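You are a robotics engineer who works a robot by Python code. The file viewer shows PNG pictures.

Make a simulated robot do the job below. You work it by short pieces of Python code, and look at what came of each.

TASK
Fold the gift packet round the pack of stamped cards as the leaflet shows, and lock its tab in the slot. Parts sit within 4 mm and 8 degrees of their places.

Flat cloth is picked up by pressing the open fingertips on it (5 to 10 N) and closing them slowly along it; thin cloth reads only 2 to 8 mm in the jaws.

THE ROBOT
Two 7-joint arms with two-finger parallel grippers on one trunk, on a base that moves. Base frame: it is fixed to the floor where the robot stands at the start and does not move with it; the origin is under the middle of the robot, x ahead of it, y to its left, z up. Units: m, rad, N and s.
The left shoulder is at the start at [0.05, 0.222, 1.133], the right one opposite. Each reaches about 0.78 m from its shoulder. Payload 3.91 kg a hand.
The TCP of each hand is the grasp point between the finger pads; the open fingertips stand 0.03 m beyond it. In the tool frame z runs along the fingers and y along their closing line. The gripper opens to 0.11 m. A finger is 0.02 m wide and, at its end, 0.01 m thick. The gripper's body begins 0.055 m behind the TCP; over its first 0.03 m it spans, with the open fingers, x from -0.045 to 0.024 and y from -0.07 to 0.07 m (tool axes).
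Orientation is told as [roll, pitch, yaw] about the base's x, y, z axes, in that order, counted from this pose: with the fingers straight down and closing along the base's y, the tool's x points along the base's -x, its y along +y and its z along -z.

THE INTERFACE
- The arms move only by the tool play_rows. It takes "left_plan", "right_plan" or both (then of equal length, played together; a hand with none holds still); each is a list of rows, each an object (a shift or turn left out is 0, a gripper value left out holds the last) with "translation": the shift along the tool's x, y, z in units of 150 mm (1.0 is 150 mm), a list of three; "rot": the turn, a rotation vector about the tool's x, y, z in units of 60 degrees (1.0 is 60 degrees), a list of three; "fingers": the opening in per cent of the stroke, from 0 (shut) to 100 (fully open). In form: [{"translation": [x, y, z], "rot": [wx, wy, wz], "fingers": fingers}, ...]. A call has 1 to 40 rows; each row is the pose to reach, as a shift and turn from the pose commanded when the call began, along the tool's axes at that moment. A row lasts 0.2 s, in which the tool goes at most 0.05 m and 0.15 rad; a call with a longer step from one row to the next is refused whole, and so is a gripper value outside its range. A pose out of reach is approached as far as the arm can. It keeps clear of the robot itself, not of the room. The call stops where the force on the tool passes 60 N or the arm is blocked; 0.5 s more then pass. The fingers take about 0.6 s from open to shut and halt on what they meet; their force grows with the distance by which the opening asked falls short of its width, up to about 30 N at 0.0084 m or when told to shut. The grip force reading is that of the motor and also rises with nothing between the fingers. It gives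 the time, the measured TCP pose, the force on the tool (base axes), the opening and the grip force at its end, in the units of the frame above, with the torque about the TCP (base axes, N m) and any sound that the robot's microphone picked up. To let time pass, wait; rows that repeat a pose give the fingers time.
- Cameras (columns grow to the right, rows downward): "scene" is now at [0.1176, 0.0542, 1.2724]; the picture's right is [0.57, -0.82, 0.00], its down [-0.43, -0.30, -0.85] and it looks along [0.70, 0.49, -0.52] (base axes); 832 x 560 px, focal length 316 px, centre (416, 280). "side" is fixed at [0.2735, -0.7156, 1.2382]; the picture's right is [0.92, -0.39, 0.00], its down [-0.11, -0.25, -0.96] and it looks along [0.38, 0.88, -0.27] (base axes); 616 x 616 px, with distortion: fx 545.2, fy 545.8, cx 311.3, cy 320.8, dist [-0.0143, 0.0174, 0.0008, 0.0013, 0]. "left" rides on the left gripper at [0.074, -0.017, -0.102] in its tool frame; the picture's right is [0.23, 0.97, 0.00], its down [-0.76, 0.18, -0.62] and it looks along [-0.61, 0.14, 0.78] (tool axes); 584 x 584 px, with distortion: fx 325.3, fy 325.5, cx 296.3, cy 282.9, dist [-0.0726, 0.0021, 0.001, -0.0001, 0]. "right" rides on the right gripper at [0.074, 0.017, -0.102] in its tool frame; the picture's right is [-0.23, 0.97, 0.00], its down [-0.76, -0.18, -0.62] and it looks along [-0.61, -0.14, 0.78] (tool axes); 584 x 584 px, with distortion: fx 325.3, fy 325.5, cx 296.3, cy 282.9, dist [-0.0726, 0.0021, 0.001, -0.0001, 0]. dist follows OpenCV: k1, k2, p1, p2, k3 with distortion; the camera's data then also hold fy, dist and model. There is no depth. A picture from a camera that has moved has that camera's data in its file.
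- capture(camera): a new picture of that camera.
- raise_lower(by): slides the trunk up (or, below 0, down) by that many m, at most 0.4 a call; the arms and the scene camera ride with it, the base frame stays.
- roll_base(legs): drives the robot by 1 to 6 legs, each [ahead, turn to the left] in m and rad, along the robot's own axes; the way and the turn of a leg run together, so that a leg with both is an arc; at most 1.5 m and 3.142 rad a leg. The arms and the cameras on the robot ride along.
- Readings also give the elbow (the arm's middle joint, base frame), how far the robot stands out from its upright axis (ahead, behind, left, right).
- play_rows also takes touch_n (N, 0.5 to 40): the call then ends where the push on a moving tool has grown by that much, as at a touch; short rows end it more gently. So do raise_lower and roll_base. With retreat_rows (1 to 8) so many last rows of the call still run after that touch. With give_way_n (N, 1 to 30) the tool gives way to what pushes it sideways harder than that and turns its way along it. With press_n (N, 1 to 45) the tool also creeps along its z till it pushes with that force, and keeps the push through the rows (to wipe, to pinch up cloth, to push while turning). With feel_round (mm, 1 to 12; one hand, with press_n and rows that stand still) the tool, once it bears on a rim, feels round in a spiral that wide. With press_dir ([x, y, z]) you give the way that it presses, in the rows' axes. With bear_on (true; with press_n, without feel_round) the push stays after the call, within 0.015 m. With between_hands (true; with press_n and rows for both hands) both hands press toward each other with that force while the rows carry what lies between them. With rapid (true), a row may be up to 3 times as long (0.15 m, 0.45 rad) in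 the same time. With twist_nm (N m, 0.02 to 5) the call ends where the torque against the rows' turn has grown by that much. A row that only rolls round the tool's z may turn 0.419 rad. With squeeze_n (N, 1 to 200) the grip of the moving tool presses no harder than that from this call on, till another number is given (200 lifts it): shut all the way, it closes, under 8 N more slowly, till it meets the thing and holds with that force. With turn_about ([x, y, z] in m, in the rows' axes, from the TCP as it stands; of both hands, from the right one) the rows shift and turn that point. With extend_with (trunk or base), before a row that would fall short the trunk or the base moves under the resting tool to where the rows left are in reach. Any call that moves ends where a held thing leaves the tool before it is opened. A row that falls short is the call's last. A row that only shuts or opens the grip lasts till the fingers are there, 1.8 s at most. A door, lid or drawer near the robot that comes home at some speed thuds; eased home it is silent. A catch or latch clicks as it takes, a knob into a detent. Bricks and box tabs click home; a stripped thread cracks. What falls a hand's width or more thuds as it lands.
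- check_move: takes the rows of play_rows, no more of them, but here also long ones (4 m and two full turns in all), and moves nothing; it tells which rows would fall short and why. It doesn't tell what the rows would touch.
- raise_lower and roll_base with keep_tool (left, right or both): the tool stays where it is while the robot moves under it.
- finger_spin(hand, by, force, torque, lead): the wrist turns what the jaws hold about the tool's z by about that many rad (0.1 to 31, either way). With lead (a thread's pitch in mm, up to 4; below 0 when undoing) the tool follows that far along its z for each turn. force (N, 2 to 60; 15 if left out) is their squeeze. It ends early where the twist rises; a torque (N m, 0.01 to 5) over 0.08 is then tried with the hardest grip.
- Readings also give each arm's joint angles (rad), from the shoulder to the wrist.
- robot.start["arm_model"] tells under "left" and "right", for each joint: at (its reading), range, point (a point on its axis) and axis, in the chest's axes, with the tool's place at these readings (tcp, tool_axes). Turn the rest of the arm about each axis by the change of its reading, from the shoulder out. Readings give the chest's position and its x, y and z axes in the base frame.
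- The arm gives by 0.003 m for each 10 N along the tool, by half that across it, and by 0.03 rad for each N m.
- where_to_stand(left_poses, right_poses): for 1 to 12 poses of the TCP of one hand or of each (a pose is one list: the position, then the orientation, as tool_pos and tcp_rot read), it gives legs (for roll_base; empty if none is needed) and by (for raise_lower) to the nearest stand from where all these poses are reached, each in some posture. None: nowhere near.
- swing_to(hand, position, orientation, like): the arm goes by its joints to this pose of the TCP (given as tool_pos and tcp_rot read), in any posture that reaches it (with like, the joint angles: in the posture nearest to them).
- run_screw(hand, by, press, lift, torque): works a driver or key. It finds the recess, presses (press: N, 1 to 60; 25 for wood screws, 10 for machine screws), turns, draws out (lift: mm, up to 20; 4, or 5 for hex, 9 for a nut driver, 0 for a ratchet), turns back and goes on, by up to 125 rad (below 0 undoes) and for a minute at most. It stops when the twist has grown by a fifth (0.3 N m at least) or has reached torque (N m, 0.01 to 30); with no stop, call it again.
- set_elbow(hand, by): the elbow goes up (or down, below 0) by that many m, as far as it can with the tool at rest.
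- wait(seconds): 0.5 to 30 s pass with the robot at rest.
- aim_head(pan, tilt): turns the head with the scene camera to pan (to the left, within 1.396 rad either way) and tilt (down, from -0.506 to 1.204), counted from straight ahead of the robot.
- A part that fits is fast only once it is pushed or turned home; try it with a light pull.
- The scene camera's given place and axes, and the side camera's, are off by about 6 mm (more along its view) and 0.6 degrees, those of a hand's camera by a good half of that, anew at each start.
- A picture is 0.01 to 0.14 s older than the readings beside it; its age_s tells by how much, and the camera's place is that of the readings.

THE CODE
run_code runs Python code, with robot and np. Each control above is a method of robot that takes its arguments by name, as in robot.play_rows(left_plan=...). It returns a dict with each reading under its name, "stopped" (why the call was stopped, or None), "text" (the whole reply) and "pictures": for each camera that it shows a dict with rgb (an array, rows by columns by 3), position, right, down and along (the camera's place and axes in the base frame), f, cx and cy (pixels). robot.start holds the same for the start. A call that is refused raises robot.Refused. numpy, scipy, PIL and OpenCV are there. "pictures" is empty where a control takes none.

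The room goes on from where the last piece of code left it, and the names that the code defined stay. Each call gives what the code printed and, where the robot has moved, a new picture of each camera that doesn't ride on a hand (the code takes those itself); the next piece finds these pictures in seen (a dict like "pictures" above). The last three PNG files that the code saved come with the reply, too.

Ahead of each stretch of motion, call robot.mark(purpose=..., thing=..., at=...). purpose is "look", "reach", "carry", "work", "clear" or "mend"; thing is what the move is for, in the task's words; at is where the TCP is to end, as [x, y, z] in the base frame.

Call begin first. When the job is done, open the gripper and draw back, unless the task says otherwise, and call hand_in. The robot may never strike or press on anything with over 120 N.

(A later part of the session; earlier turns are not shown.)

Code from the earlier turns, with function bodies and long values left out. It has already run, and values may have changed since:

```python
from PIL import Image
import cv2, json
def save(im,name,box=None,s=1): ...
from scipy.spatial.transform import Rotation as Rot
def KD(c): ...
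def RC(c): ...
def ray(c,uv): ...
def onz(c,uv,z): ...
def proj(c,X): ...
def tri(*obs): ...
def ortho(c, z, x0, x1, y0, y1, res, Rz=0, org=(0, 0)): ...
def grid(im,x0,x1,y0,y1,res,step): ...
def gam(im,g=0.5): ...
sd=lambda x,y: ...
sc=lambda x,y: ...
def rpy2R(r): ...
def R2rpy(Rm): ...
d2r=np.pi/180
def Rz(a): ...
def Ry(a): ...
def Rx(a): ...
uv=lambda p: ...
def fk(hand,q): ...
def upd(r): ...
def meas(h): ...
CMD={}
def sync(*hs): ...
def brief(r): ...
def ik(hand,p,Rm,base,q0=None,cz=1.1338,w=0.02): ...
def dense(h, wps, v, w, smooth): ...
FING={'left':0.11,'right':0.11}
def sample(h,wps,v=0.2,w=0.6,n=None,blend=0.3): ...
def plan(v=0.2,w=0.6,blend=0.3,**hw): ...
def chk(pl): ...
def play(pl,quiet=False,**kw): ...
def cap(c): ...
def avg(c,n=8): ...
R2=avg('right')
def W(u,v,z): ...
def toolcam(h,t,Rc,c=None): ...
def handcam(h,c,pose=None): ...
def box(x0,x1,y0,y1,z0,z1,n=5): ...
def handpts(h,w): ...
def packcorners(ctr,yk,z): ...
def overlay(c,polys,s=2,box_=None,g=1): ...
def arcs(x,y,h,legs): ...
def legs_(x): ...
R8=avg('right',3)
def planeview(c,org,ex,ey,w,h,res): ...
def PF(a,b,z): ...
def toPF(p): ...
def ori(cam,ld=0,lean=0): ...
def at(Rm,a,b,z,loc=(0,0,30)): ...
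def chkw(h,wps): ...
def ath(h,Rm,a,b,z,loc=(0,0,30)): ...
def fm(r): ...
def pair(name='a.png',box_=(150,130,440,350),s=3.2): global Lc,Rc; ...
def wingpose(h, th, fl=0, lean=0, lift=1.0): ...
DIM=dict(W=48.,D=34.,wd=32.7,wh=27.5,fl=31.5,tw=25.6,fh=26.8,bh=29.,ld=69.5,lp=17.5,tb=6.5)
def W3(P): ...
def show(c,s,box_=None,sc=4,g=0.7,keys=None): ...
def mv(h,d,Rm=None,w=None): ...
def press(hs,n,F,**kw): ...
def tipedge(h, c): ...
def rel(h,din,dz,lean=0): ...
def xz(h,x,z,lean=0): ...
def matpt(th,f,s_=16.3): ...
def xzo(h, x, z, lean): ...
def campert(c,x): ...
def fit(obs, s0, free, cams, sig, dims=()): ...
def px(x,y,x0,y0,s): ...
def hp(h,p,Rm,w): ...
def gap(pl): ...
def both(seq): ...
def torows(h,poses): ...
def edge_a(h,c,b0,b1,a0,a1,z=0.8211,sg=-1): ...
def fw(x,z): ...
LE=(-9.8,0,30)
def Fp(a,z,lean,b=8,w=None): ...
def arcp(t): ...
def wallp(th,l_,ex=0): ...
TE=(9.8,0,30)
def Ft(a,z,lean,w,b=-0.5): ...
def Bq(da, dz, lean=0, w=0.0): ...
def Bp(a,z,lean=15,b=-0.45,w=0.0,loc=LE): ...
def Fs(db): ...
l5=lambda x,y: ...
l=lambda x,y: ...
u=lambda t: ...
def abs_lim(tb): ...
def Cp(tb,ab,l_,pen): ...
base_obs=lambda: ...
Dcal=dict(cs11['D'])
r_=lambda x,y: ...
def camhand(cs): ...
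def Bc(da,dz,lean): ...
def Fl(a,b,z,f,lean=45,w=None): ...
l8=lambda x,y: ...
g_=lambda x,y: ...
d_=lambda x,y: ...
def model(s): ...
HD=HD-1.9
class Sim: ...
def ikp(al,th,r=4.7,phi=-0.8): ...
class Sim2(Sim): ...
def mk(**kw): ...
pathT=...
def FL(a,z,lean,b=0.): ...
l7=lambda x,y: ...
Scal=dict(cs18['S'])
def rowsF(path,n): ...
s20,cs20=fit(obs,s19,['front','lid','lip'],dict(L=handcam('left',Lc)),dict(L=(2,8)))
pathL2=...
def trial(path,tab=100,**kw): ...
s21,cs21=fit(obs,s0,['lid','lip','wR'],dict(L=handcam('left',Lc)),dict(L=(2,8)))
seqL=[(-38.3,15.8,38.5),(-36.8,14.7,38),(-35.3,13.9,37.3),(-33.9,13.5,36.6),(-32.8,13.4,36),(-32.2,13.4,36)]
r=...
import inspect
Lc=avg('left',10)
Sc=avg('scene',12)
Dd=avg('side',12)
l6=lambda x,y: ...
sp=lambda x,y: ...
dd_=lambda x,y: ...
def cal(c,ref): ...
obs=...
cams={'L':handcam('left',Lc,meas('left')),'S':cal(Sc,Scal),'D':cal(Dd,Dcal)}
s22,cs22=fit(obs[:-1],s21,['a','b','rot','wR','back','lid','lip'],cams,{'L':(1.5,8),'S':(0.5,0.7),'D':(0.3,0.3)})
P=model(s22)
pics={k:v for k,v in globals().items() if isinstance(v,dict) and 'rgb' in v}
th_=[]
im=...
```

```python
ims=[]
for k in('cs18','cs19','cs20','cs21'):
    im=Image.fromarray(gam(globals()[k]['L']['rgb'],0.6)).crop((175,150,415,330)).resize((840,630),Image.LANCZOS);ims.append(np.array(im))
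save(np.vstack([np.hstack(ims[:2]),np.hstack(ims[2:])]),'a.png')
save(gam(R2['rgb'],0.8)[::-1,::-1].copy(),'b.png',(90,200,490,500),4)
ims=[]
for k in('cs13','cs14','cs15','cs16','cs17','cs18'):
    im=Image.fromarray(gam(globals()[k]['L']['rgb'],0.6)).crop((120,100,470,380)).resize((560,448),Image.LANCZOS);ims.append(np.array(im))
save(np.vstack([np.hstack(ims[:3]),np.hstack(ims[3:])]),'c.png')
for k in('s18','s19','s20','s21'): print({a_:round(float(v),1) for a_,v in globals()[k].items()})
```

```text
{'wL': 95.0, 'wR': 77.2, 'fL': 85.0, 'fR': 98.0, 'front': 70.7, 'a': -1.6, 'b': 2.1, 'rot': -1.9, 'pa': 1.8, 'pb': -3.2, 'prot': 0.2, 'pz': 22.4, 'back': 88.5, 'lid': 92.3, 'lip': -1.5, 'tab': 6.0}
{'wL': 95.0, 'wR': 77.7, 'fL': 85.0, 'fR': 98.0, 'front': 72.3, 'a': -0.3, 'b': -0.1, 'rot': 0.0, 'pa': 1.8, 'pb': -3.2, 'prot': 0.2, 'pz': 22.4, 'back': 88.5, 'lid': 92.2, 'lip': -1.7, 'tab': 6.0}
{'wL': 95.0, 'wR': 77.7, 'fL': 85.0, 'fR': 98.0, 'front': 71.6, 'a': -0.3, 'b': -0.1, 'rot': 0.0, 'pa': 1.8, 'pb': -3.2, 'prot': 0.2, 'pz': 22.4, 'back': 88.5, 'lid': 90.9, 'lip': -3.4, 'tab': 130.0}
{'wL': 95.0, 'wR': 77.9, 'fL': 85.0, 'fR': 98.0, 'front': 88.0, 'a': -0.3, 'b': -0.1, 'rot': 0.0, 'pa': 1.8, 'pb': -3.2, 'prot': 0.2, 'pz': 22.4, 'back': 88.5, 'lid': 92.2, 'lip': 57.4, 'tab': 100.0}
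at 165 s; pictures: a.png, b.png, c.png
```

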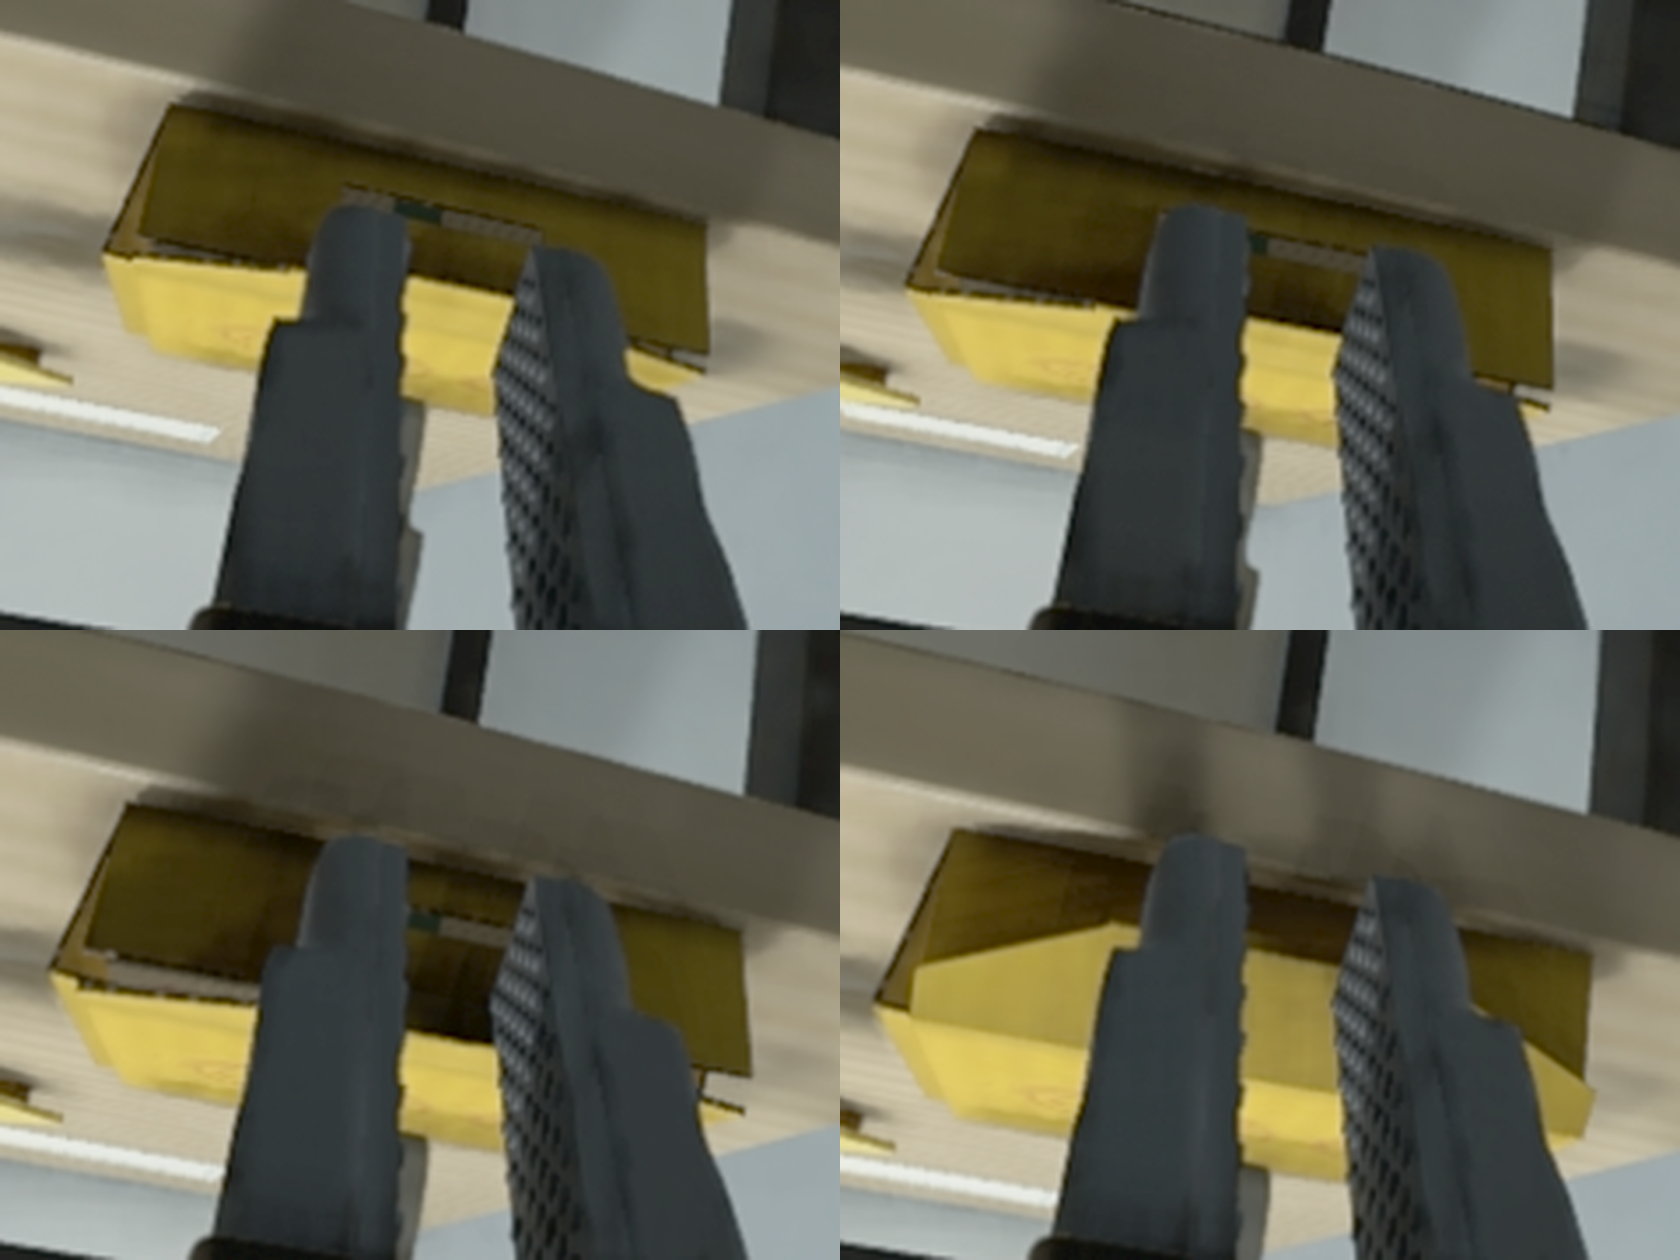

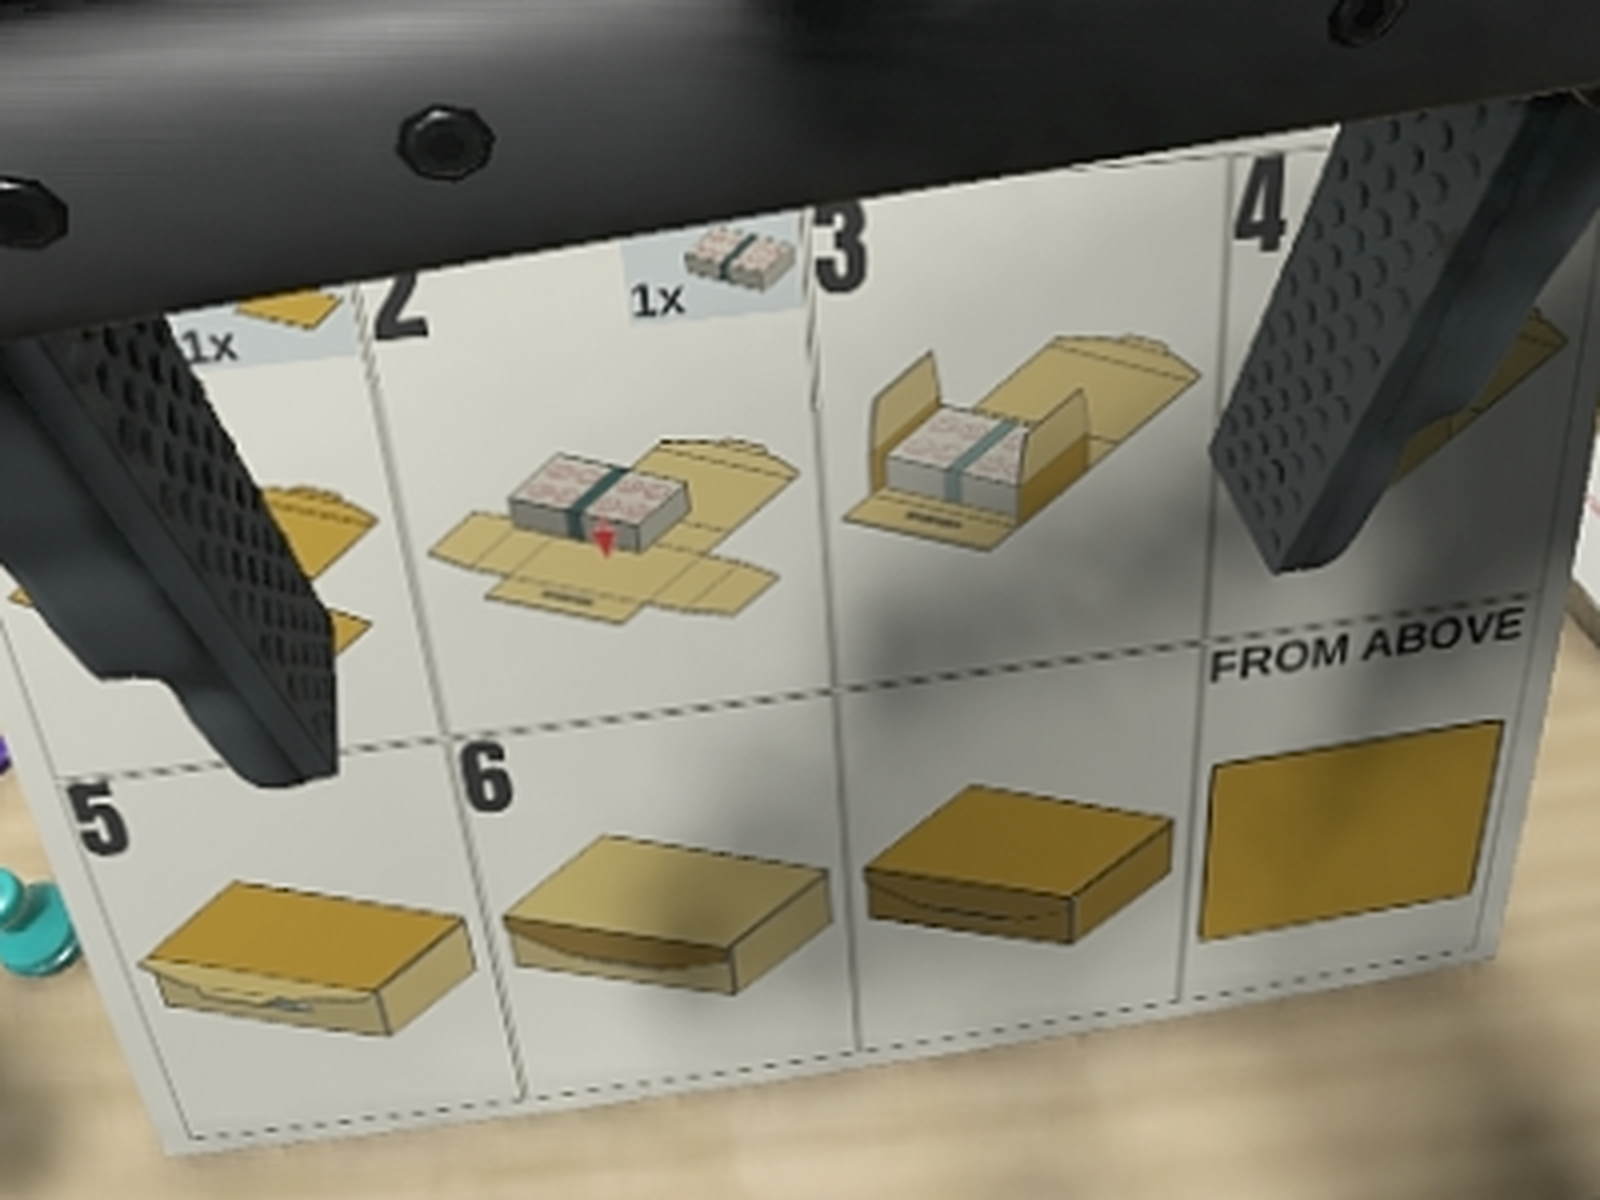

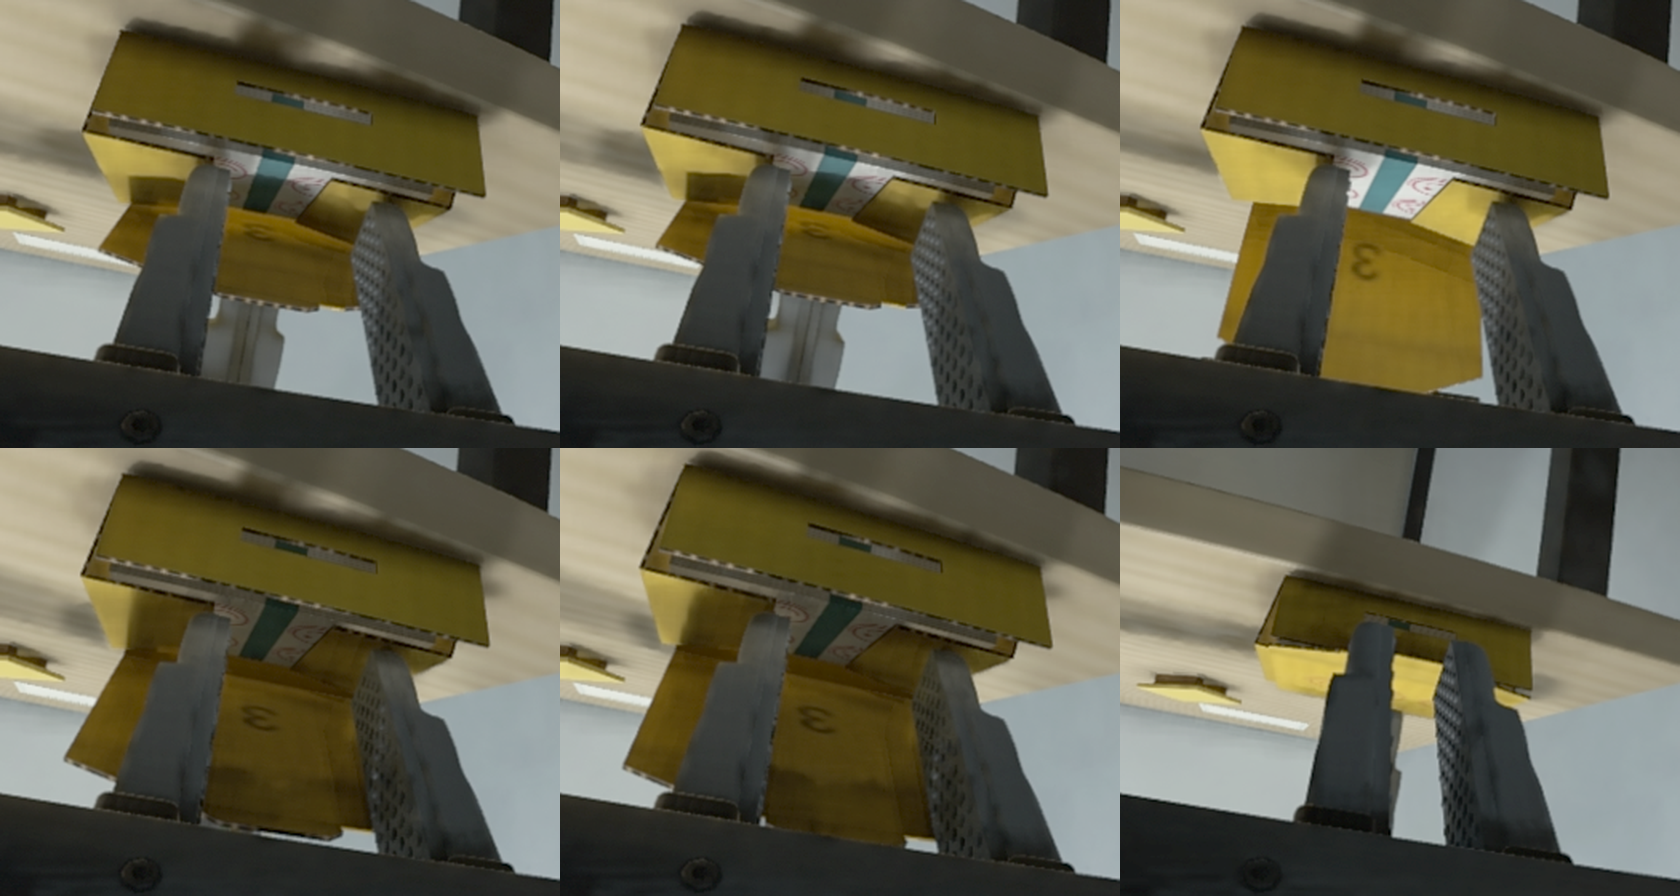

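```python
ims=[]
for k,bx in(('cs13',(230,260,370,320)),('cs15',(230,315,370,375)),('cs16',(230,310,370,370)),('cs17',(230,315,370,375))):
    im=Image.fromarray(gam(globals()[k]['L']['rgb'],0.6)).crop(bx).resize((840,360),Image.BICUBIC);ims.append(np.array(im))
save(np.vstack([np.hstack(ims[:2]),np.hstack(ims[2:])]),'a.png')
save(gam(R8['rgb'],0.8),'b.png',(70,0,230,210),7)
ims=[]
for k in('cs8','cs9','cs10','cs11','cs12','cs14'):
    im=Image.fromarray(gam(globals()[k]['L']['rgb'],0.6)).crop((120,100,470,380)).resize((560,448),Image.LANCZOS);ims.append(np.array(im))
save(np.vstack([np.hstack(ims[:3]),np.hstack(ims[3:])]),'c.png')
```

```text
at 165 s; pictures: a.png, b.png, c.png
```

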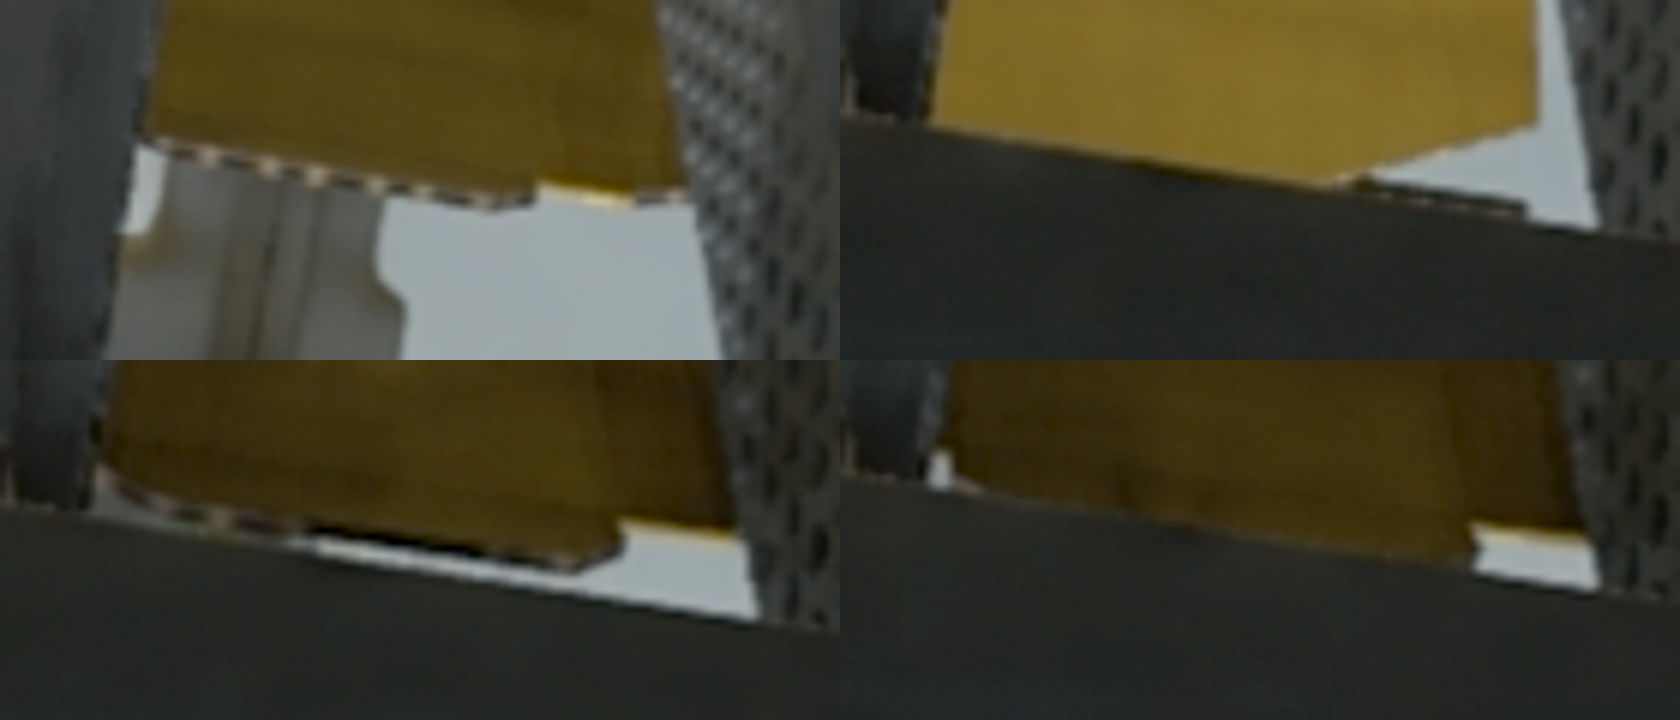

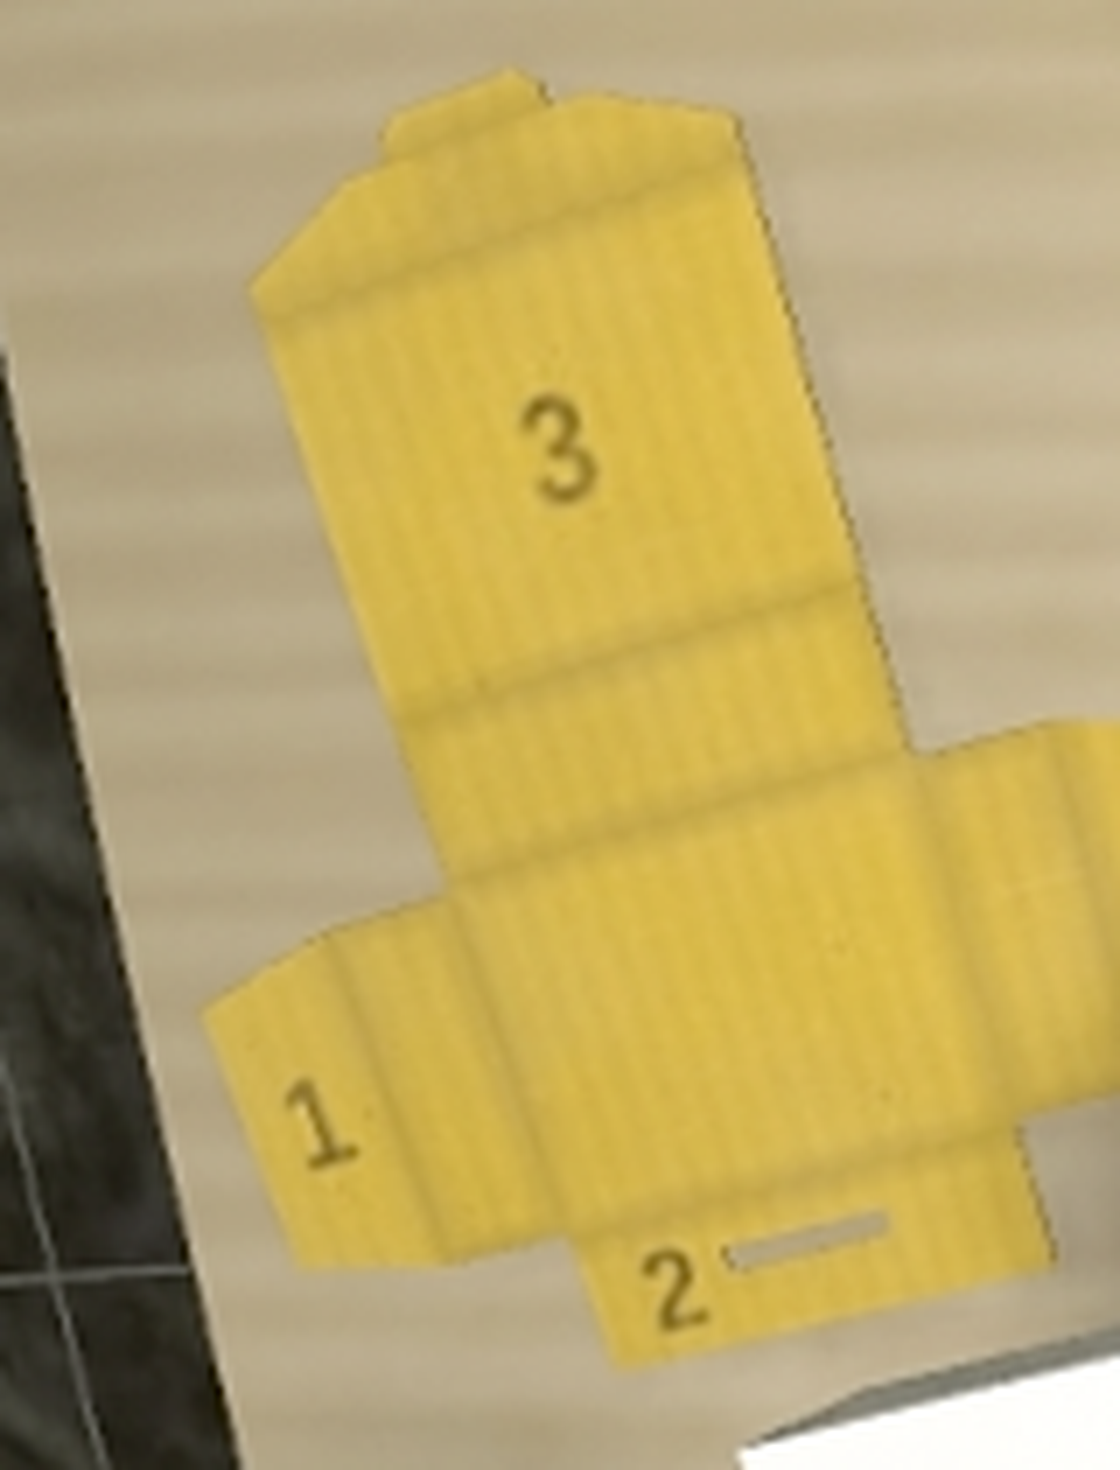

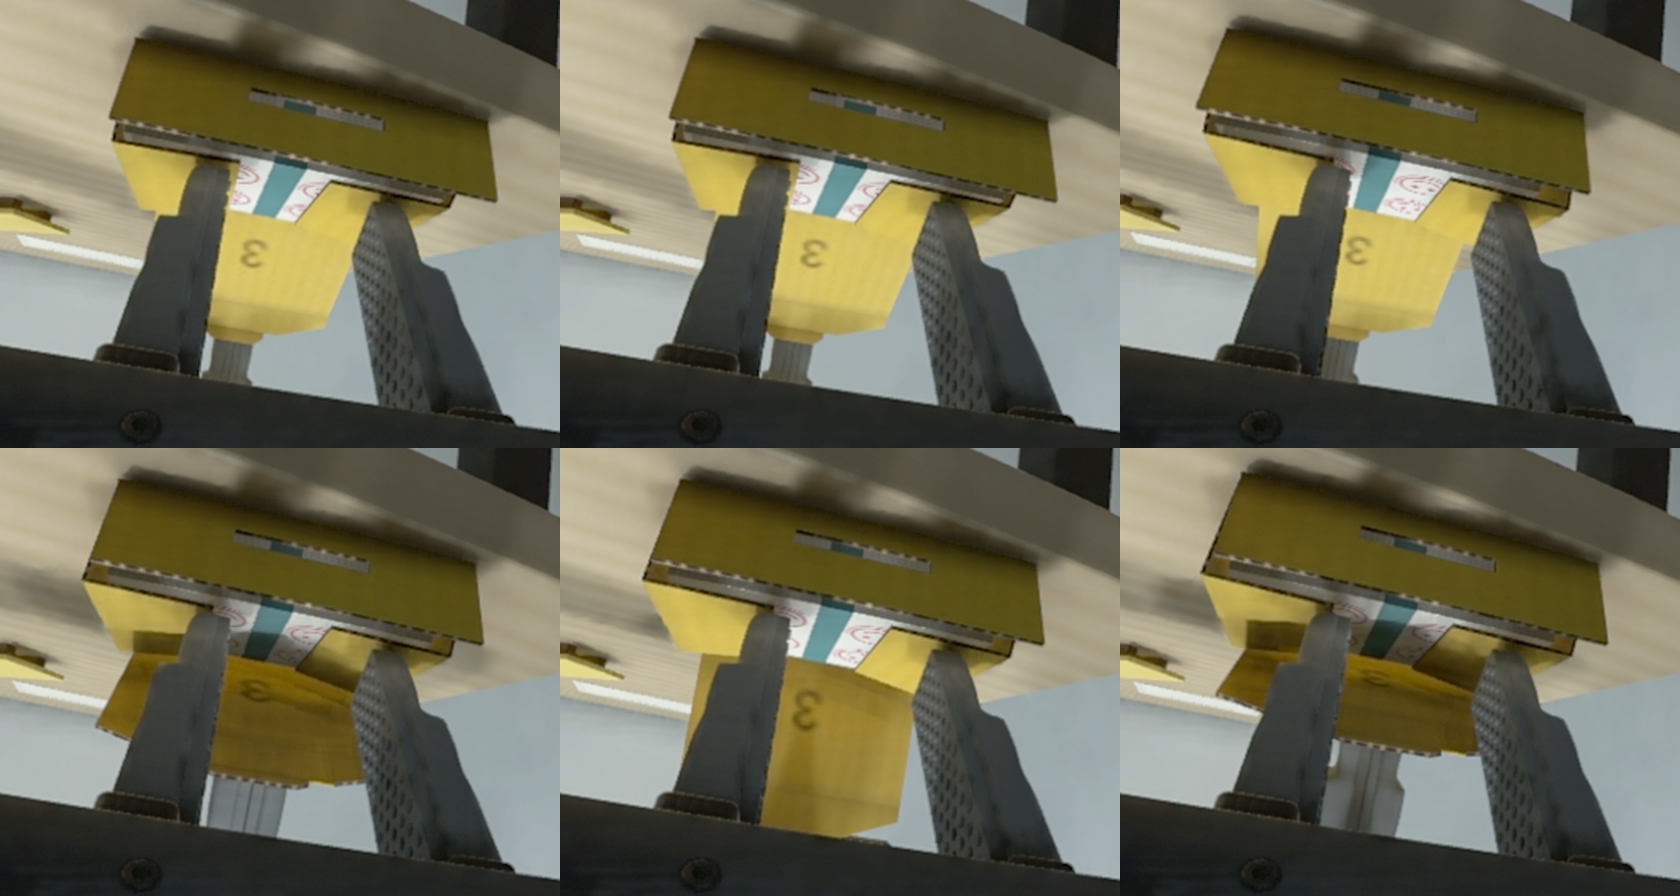

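```python
from scipy.ndimage import map_coordinates
Lc2=avg('left',40)
def rect(c,rgb,a0=-34.0,zs=(-3,16),bs=(-35,35),res=20):
    b_=np.arange(bs[0],bs[1],1/res);z_=np.arange(zs[1],zs[0],-1/res)
    B,Z=np.meshgrid(b_[::-1],z_);uv=proj(c,W3(np.c_[np.full(B.size,a0),B.ravel(),Z.ravel()]))
    return np.stack([map_coordinates(rgb[...,k].astype(float),[uv[:,1],uv[:,0]],order=3).reshape(B.shape) for k in range(3)],-1),b_[::-1],z_
ims=[]
for c,rgb in((cs20['L'],cs20['L']['rgb']),(cs21['L'],cs21['L']['rgb']),(cs22['L'],Lc2['rgb'])):
    im,b_,z_=rect(c,rgb,zs=(-3,16) if c is not cs20['L'] else (8,30))
    ims.append((np.clip(im/70,0,1)**0.8*255).astype('uint8'))
    sel=(b_>-3)&(b_<5);print(toPF(c['position']).round(1))
    for i in range(0,len(z_),10): print(round(z_[i],1),im[i,sel].mean(0).round(1),end=' | ')
    print()
save(np.vstack(ims),'a.png')
```

```text
[-192.1  -21.2   69.2]
30.0 [170.9 144.7  50.9] | 29.5 [168.7 142.5  49. ] | 29.0 [167.3 141.2  48.3] | 28.5 [166.2 140.6  49.5] | 28.0 [164.1 140.1  54.1] | 27.5 [147.2 126.4  51.8] | 27.0 [104.1  88.5  32.2] | 26.5 [47.2 37.6  5.7] | 26.0 [11.9  7.   0.6] | 25.5 [7.2 4.9 1.2] | 25.0 [8.1 6.5 1.4] | 24.5 [7.7 6.1 1.5] | 24.0 [7.5 5.6 1.4] | 23.5 [7.1 5.1 1.3] | 23.0 [7.  4.9 1.3] | 22.5 [7.1 5.1 1.4] | 22.0 [7.3 5.5 1.5] | 21.5 [7.4 5.8 1.6] | 21.0 [7.5 5.9 1.8] | 20.5 [6.7 5.  1.3] | 20.0 [6.  4.  0.5] | 19.5 [6.4 4.1 0.4] | 19.0 [6.9 4.2 0.2] | 18.5 [7.7 4.6 0.2] | 18.0 [8.1 5.  0.2] | 17.5 [8.8 5.5 0.3] | 17.0 [9.7 6.3 0.4] | 16.5 [10.7  7.   0.8] | 16.0 [11.5  7.6  0.9] | 15.5 [12.1  8.1  0.9] | 15.0 [12.7  8.4  0.8] | 14.5 [13.9  9.4  0.9] | 14.0 [15.2 10.6  1.1] | 13.5 [16.3 11.4  1.3] | 13.0 [17.  12.   1.3] | 12.5 [17.4 12.3  1.4] | 12.0 [17.2 12.6  1.9] | 11.5 [18.  14.3  4.1] | 11.0 [20.6 18.2  9. ] | 10.5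 [22.  20.8 12.4] | 10.0 [21.5 21.  12.8] | 9.5 [22.  21.5 13.5] | 9.0 [22.8 21.9 14. ] | 8.5 [19.6 18.  10.4] | 
[-185.7  -20.    65.6]
16.0 [110.   90.2  25.1] | 15.5 [110.1  90.6  24.8] | 15.0 [110.4  91.1  25. ] | 14.5 [109.1  90.2  24.7] | 14.0 [106.9  88.4  24.3] | 13.5 [105.2  86.9  24.5] | 13.0 [103.5  85.6  24.6] | 12.5 [101.6  83.8  25. ] | 12.0 [99.5 82.3 25.8] | 11.5 [96.7 80.5 27.8] | 11.0 [87.  72.6 27.4] | 10.5 [60.3 48.7 14. ] | 10.0 [29.1 20.4  0.7] | 9.5 [18.2 11.  -0.1] | 9.0 [19.1 12.2  0.4] | 8.5 [19.4 12.4  1.5] | 8.0 [18.7 11.8  1.5] | 7.5 [17.1 10.5  1.1] | 7.0 [16.   9.3  0.7] | 6.5 [15.4  8.9  1. ] | 6.0 [14.7  8.7  1. ] | 5.5 [14.4  8.7  1. ] | 5.0 [13.7  8.4  1. ] | 4.5 [12.8  7.7  1. ] | 4.0 [11.9  7.   1. ] | 3.5 [11.2  6.5  0.9] | 3.0 [10.5  6.1  0.9] | 2.5 [9.9 5.7 0.7] | 2.0 [9.7 5.7 0.6] | 1.5 [8.9 5.  0.1] | 1.0 [9.6 5.6 0.3] | 0.5 [15.3 11.3  4.5] | -0.0 [21.1 16.4  8.5] | -0.5 [24.1 18.9 10.1] | -1.0 [24.2 19.5 10.2] | -1.5 [22.  17.6  8.2] | -2.0 [22.6 18.4  8.9] | -2.5 [29.5 25.5 15.4] | 
[-180.2  -20.    72.4]
16.0 [101.1  82.4  22.4] | 15.5 [100.6  82.6  22.4] | 15.0 [100.3  82.6  22.2] | 14.5 [99.3 82.2 22.2] | 14.0 [97.5 80.7 21.8] | 13.5 [95.6 79.4 21.3] | 13.0 [94.  78.  21.5] | 12.5 [92.4 76.5 21.6] | 12.0 [90.8 75.1 21.7] | 11.5 [89.1 73.6 22.4] | 11.0 [86.3 72.  24.3] | 10.5 [76.9 64.4 23.2] | 10.0 [52.7 42.5 10.9] | 9.5 [27.8 20.   0.1] | 9.0 [19.  12.6  0.4] | 8.5 [15.8 10.   0.4] | 8.0 [13.2  7.7  0. ] | 7.5 [13.   7.7  0.5] | 7.0 [13.2  8.   1. ] | 6.5 [13.3  7.7  0.8] | 6.0 [13.4  7.8  0.8] | 5.5 [13.2  7.9  1. ] | 5.0 [12.8  7.6  0.9] | 4.5 [12.3  7.3  1. ] | 4.0 [11.8  6.8  1. ] | 3.5 [11.6  6.8  1. ] | 3.0 [10.9  6.6  0.9] | 2.5 [10.1  5.9  0.8] | 2.0 [9.7 5.5 0.6] | 1.5 [ 9.1  4.8 -0.3] | 1.0 [14.3  9.9  3.4] | 0.5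 [26.2 21.5 13.5] | -0.0 [33.6 28.8 19.4] | -0.5 [34.6 29.7 19.6] | -1.0 [34.5 29.6 19.2] | -1.5 [40.7 36.3 25. ] | -2.0 [56.4 51.7 39.2] | -2.5 [71.5 66.5 52.6] |
at 165 s; pictures: a.png
```

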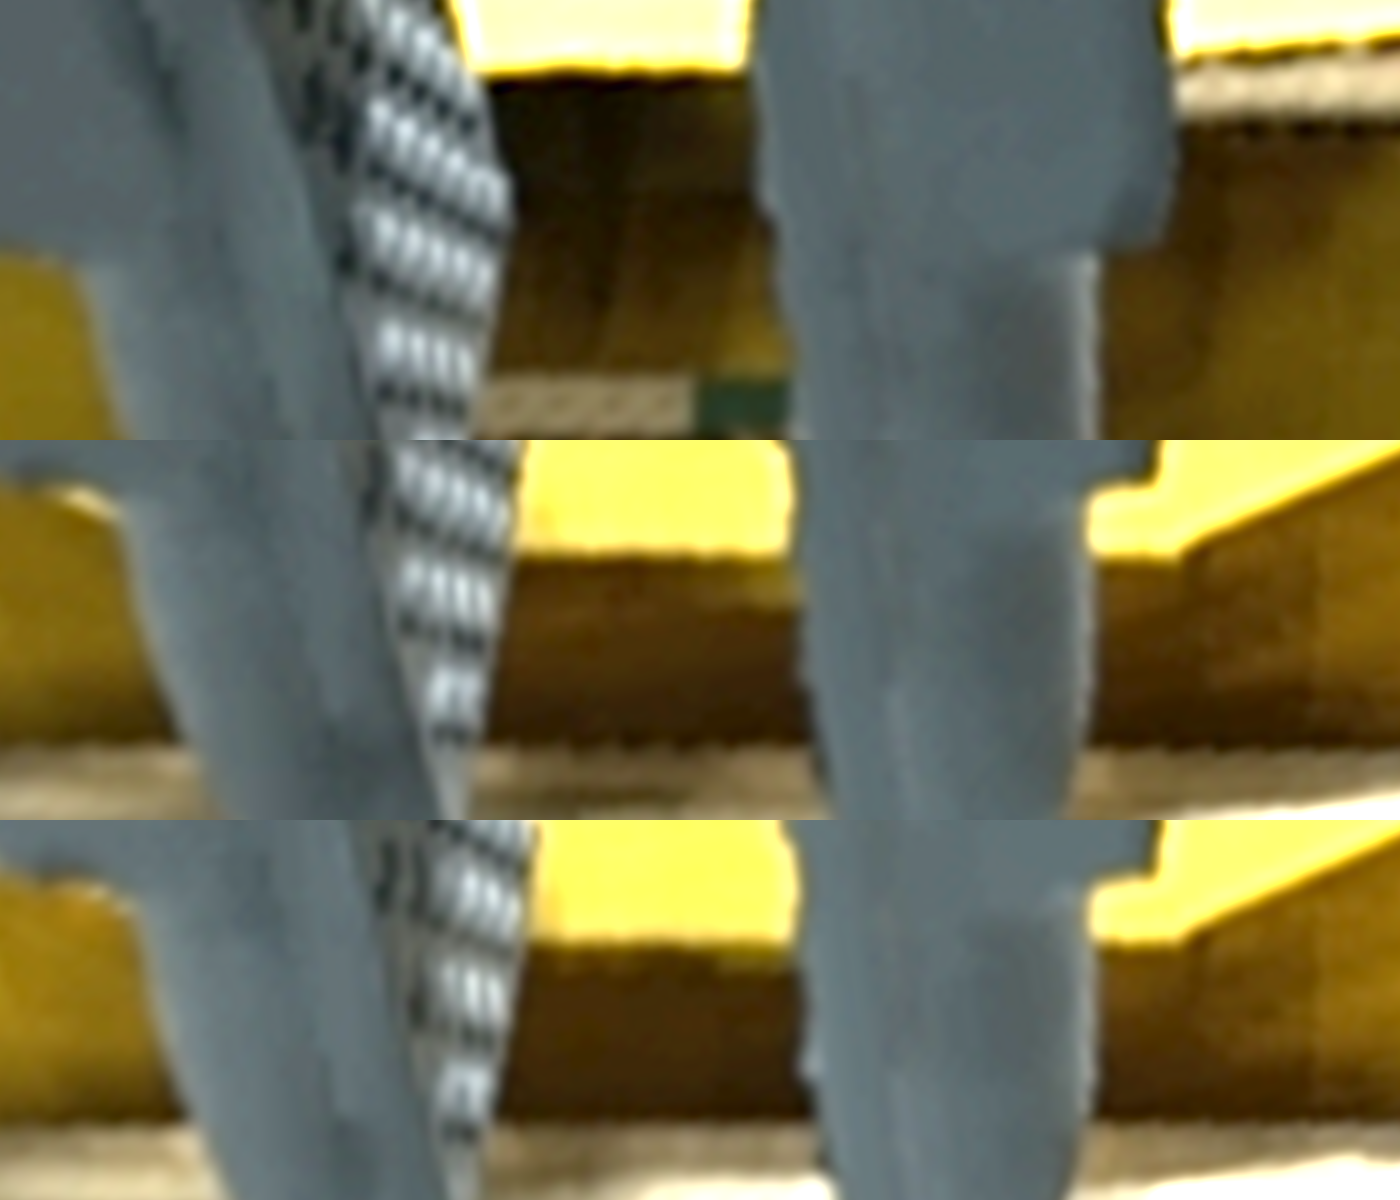

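```python
def lean_of(Rm): 
    z=Rz(-HD)@Rm[:,2];return np.degrees(np.arctan2(z[0],-z[2])),np.degrees(np.arctan2(z[1],-z[2]))
for h in('left','right'):
    print(h,'cmd',np.round(lean_of(CMD[h][1]),2),'meas',np.round(lean_of(meas(h)[1]),2),'LE cmd',toPF(CMD[h][0]+CMD[h][1]@np.array(LE)/1000).round(1),'meas',toPF(meas(h)[0]+meas(h)[1]@np.array(LE)/1000).round(1),'TE meas',toPF(meas(h)[0]+meas(h)[1]@np.array(TE)/1000).round(1))
fm(r) if 'text' in r else print(r.keys())
print(lean_of(ori(0,0,5)), lean_of(ori(180,180,36)))
# slot position along the wall from earlier clear pictures
def wallprof(c,s,bs=(4,14)):
    t=s['front']*d2r;l=np.arange(-2,30,0.25);out=[]
    for b in np.arange(*bs,0.5):
        Pn=np.c_[-DIM['D']-l*np.cos(t)-0.55*np.sin(t),np.full(len(l),b),0.6+l*np.sin(t)-0.55*np.cos(t)]@Rz(s['rot']).T+[s['a'],s['b'],0]
        uv=proj(c,W3(Pn));out.append(np.stack([map_coordinates(c['rgb'][...,k].astype(float),[uv[:,1],uv[:,0]],order=3) for k in range(3)],-1))
    return l,np.mean(out,0)
for k in('19','20'):
    l,pr=wallprof(globals()['cs'+k]['L'],globals()['s'+k],(0,7))
    print(k,' '.join(f'{a:.1f}:{p[0]:.0f}/{p[2]:.0f}' for a,p in zip(l[::2],pr[::2])))
```

```text
left cmd [36. -0.] meas [36.1   0.07] LE cmd [-32.7  -0.2  13.6] meas [-40.3  -0.8  17.1] TE meas [-56.1  -0.6   5.6]
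right cmd [1.   0.09] meas [0.91 0.08] LE cmd [25.3  1.6 25. ] meas [25.1  3.3 29.8] TE meas [44.7  5.1 30.2]
left tip [-48.2  -0.7  11.4] F [-13.69   0.61   9.6 ] M [ 0.014 -0.017  0.03 ] w 0.0143 g 0.3 q7 -0.785
right tip [34.9  4.2 30. ] F [ 3.54 -0.12 11.2 ] M [ 0.016 -0.039  0.   ] w 0.0 g 0.1 q7 1.468
t 164.5 []
(np.float64(-5.000000000000001), np.float64(1.315651352527985e-15)) (np.float64(36.0), np.float64(-4.7904520799898876e-15))
19 -2.0:26/12 -1.5:23/10 -1.0:23/11 -0.5:22/11 0.0:17/7 0.5:11/1 1.0:9/-0 1.5:11/0 2.0:13/1 2.5:15/1 3.0:16/1 3.5:17/1 4.0:19/1 4.5:21/2 5.0:23/2 5.5:25/2 6.0:26/2 6.5:28/2 7.0:28/3 7.5:29/4 8.0:29/5 8.5:25/4 9.0:19/1 9.5:20/5 10.0:27/13 10.5:30/17 11.0:29/16 11.5:29/16 12.0:30/16 12.5:28/14 13.0:25/9 13.5:21/4 14.0:21/2 14.5:22/2 15.0:21/1 15.5:21/1 16.0:20/1 16.5:20/1 17.0:19/1 17.5:17/1 18.0:16/1 18.5:16/1 19.0:15/1 19.5:14/1 20.0:14/1 20.5:13/1 21.0:13/1 21.5:13/1 22.0:12/1 22.5:12/1 23.0:12/1 23.5:10/0 24.0:11/-0 24.5:40/0 25.0:97/24 25.5:149/52 26.0:171/56 26.5:170/48 27.0:167/44 27.5:164/41 28.0:163/41 28.5:168/44 29.0:176/49 29.5:180/51
20 -2.0:17/5 -1.5:16/5 -1.0:16/5 -0.5:15/5 0.0:11/3 0.5:8/0 1.0:7/0 1.5:8/1 2.0:9/1 2.5:10/1 3.0:11/1 3.5:12/1 4.0:14/1 4.5:16/1 5.0:18/1 5.5:18/1 6.0:19/1 6.5:19/1 7.0:18/1 7.5:18/2 8.0:18/2 8.5:15/1 9.0:12/0 9.5:17/5 10.0:26/14 10.5:32/19 11.0:32/19 11.5:31/17 12.0:32/18 12.5:31/17 13.0:25/11 13.5:17/4 14.0:14/1 14.5:14/1 15.0:14/1 15.5:14/1 16.0:13/1 16.5:12/1 17.0:11/1 17.5:10/1 18.0:10/0 18.5:9/0 19.0:9/0 19.5:8/0 20.0:8/0 20.5:7/0 21.0:7/0 21.5:7/0 22.0:6/0 22.5:6/0 23.0:6/0 23.5:6/0 24.0:6/1 24.5:6/1 25.0:6/1 25.5:5/1 26.0:5/0 26.5:5/0 27.0:4/0 27.5:4/0 28.0:4/0 28.5:4/0 29.0:4/-0 29.5:3/0
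at 165 s; pictures: none, as the robot has not moved
```

```python
def rotb(h,deg,piv,d=(0,0,0)):
    Rr=Rot.from_rotvec(Rz(HD)@np.array([0,1.,0])*deg*d2r).as_matrix();pv=PF(*piv)
    return (pv+Rr@(CMD[h][0]-pv)+Rz(HD)@np.array(d,float)/1000,Rr@CMD[h][1],FING[h])
tl=[FL(-38.4,16.5,36,-0.2),FL(-40.4,19.0,36,-0.2)]
tr=rotb('right',2.2,(34.1,2,25.2))
pl=plan(left=[tl[0]+(0.01,),tl[1]+(0.008,)],right=[tr+(0.002,)],w=0.04)
print(len(pl['left']))
for (p,Rm,f),(p2,R2_,f2) in zip(pl['left'],pl['right']): print(toPF(p+Rm@np.array(LE)/1000).round(1),toPF(p2+R2_@np.array(LE)/1000).round(2),np.round(lean_of(R2_),1))
```

```text
7
[-33.3  -0.2  13.9] [25.26  1.61 25.03] [0.9 0.1]
[-34.8  -0.2  14.7] [25.26  1.61 25.08] [0.5 0.1]
[-36.5  -0.2  15.5] [25.26  1.61 25.14] [0.1 0.1]
[-38.1  -0.2  16.4] [25.26  1.61 25.2 ] [-0.3  0.1]
[-39.2  -0.2  17.5] [25.26  1.61 25.27] [-0.7  0.1]
[-40.1  -0.2  18.6] [25.26  1.61 25.33] [-1.1  0.1]
[-40.4  -0.2  19. ] [25.26  1.61 25.35] [-1.2  0.1]
at 165 s; pictures: none, as the robot has not moved
```

```python
robot.mark(purpose='mend',thing='tab caught on the lower edge of the slot',at=[float(x) for x in tl[-1][0]])
r=play(pl,quiet=True);fm(r)
Lc=avg('left',30)
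save(gam(Lc['rgb'],0.6),'a.png',(175,175,415,330),6)
im=Lc['rgb'][195:265,215:385].astype(float);im=np.clip(im/80,0,1)**0.8*255
save(im.astype('uint8'),'b.png',None,9)
for h in('left','right'):
    print(h,'meas',np.round(lean_of(meas(h)[1]),2),'LE cmd',toPF(CMD[h][0]+CMD[h][1]@np.array(LE)/1000).round(1),'meas',toPF(meas(h)[0]+meas(h)[1]@np.array(LE)/1000).round(1))
```

```text
left tip [-51.3  -0.1  12.2] F [-1.55 -0.31 -0.2 ] M [ 0.02   0.046 -0.02 ] w 0.0142 g 0.1 q7 -0.777
right tip [34.4  4.5 29.8] F [ 1.68 -0.4  11.9 ] M [-0.007 -0.041  0.04 ] w 0.0 g 0.0 q7 1.428
t 166.0 []
left meas [36.21  0.41] LE cmd [-40.4  -0.2  19. ] meas [-43.4  -0.2  18. ]
right meas [-1.41  0.27] LE cmd [25.3  1.6 25.3] meas [24.6  3.6 30. ]
at 166 s; pictures: scene, side, a.png, b.png
```

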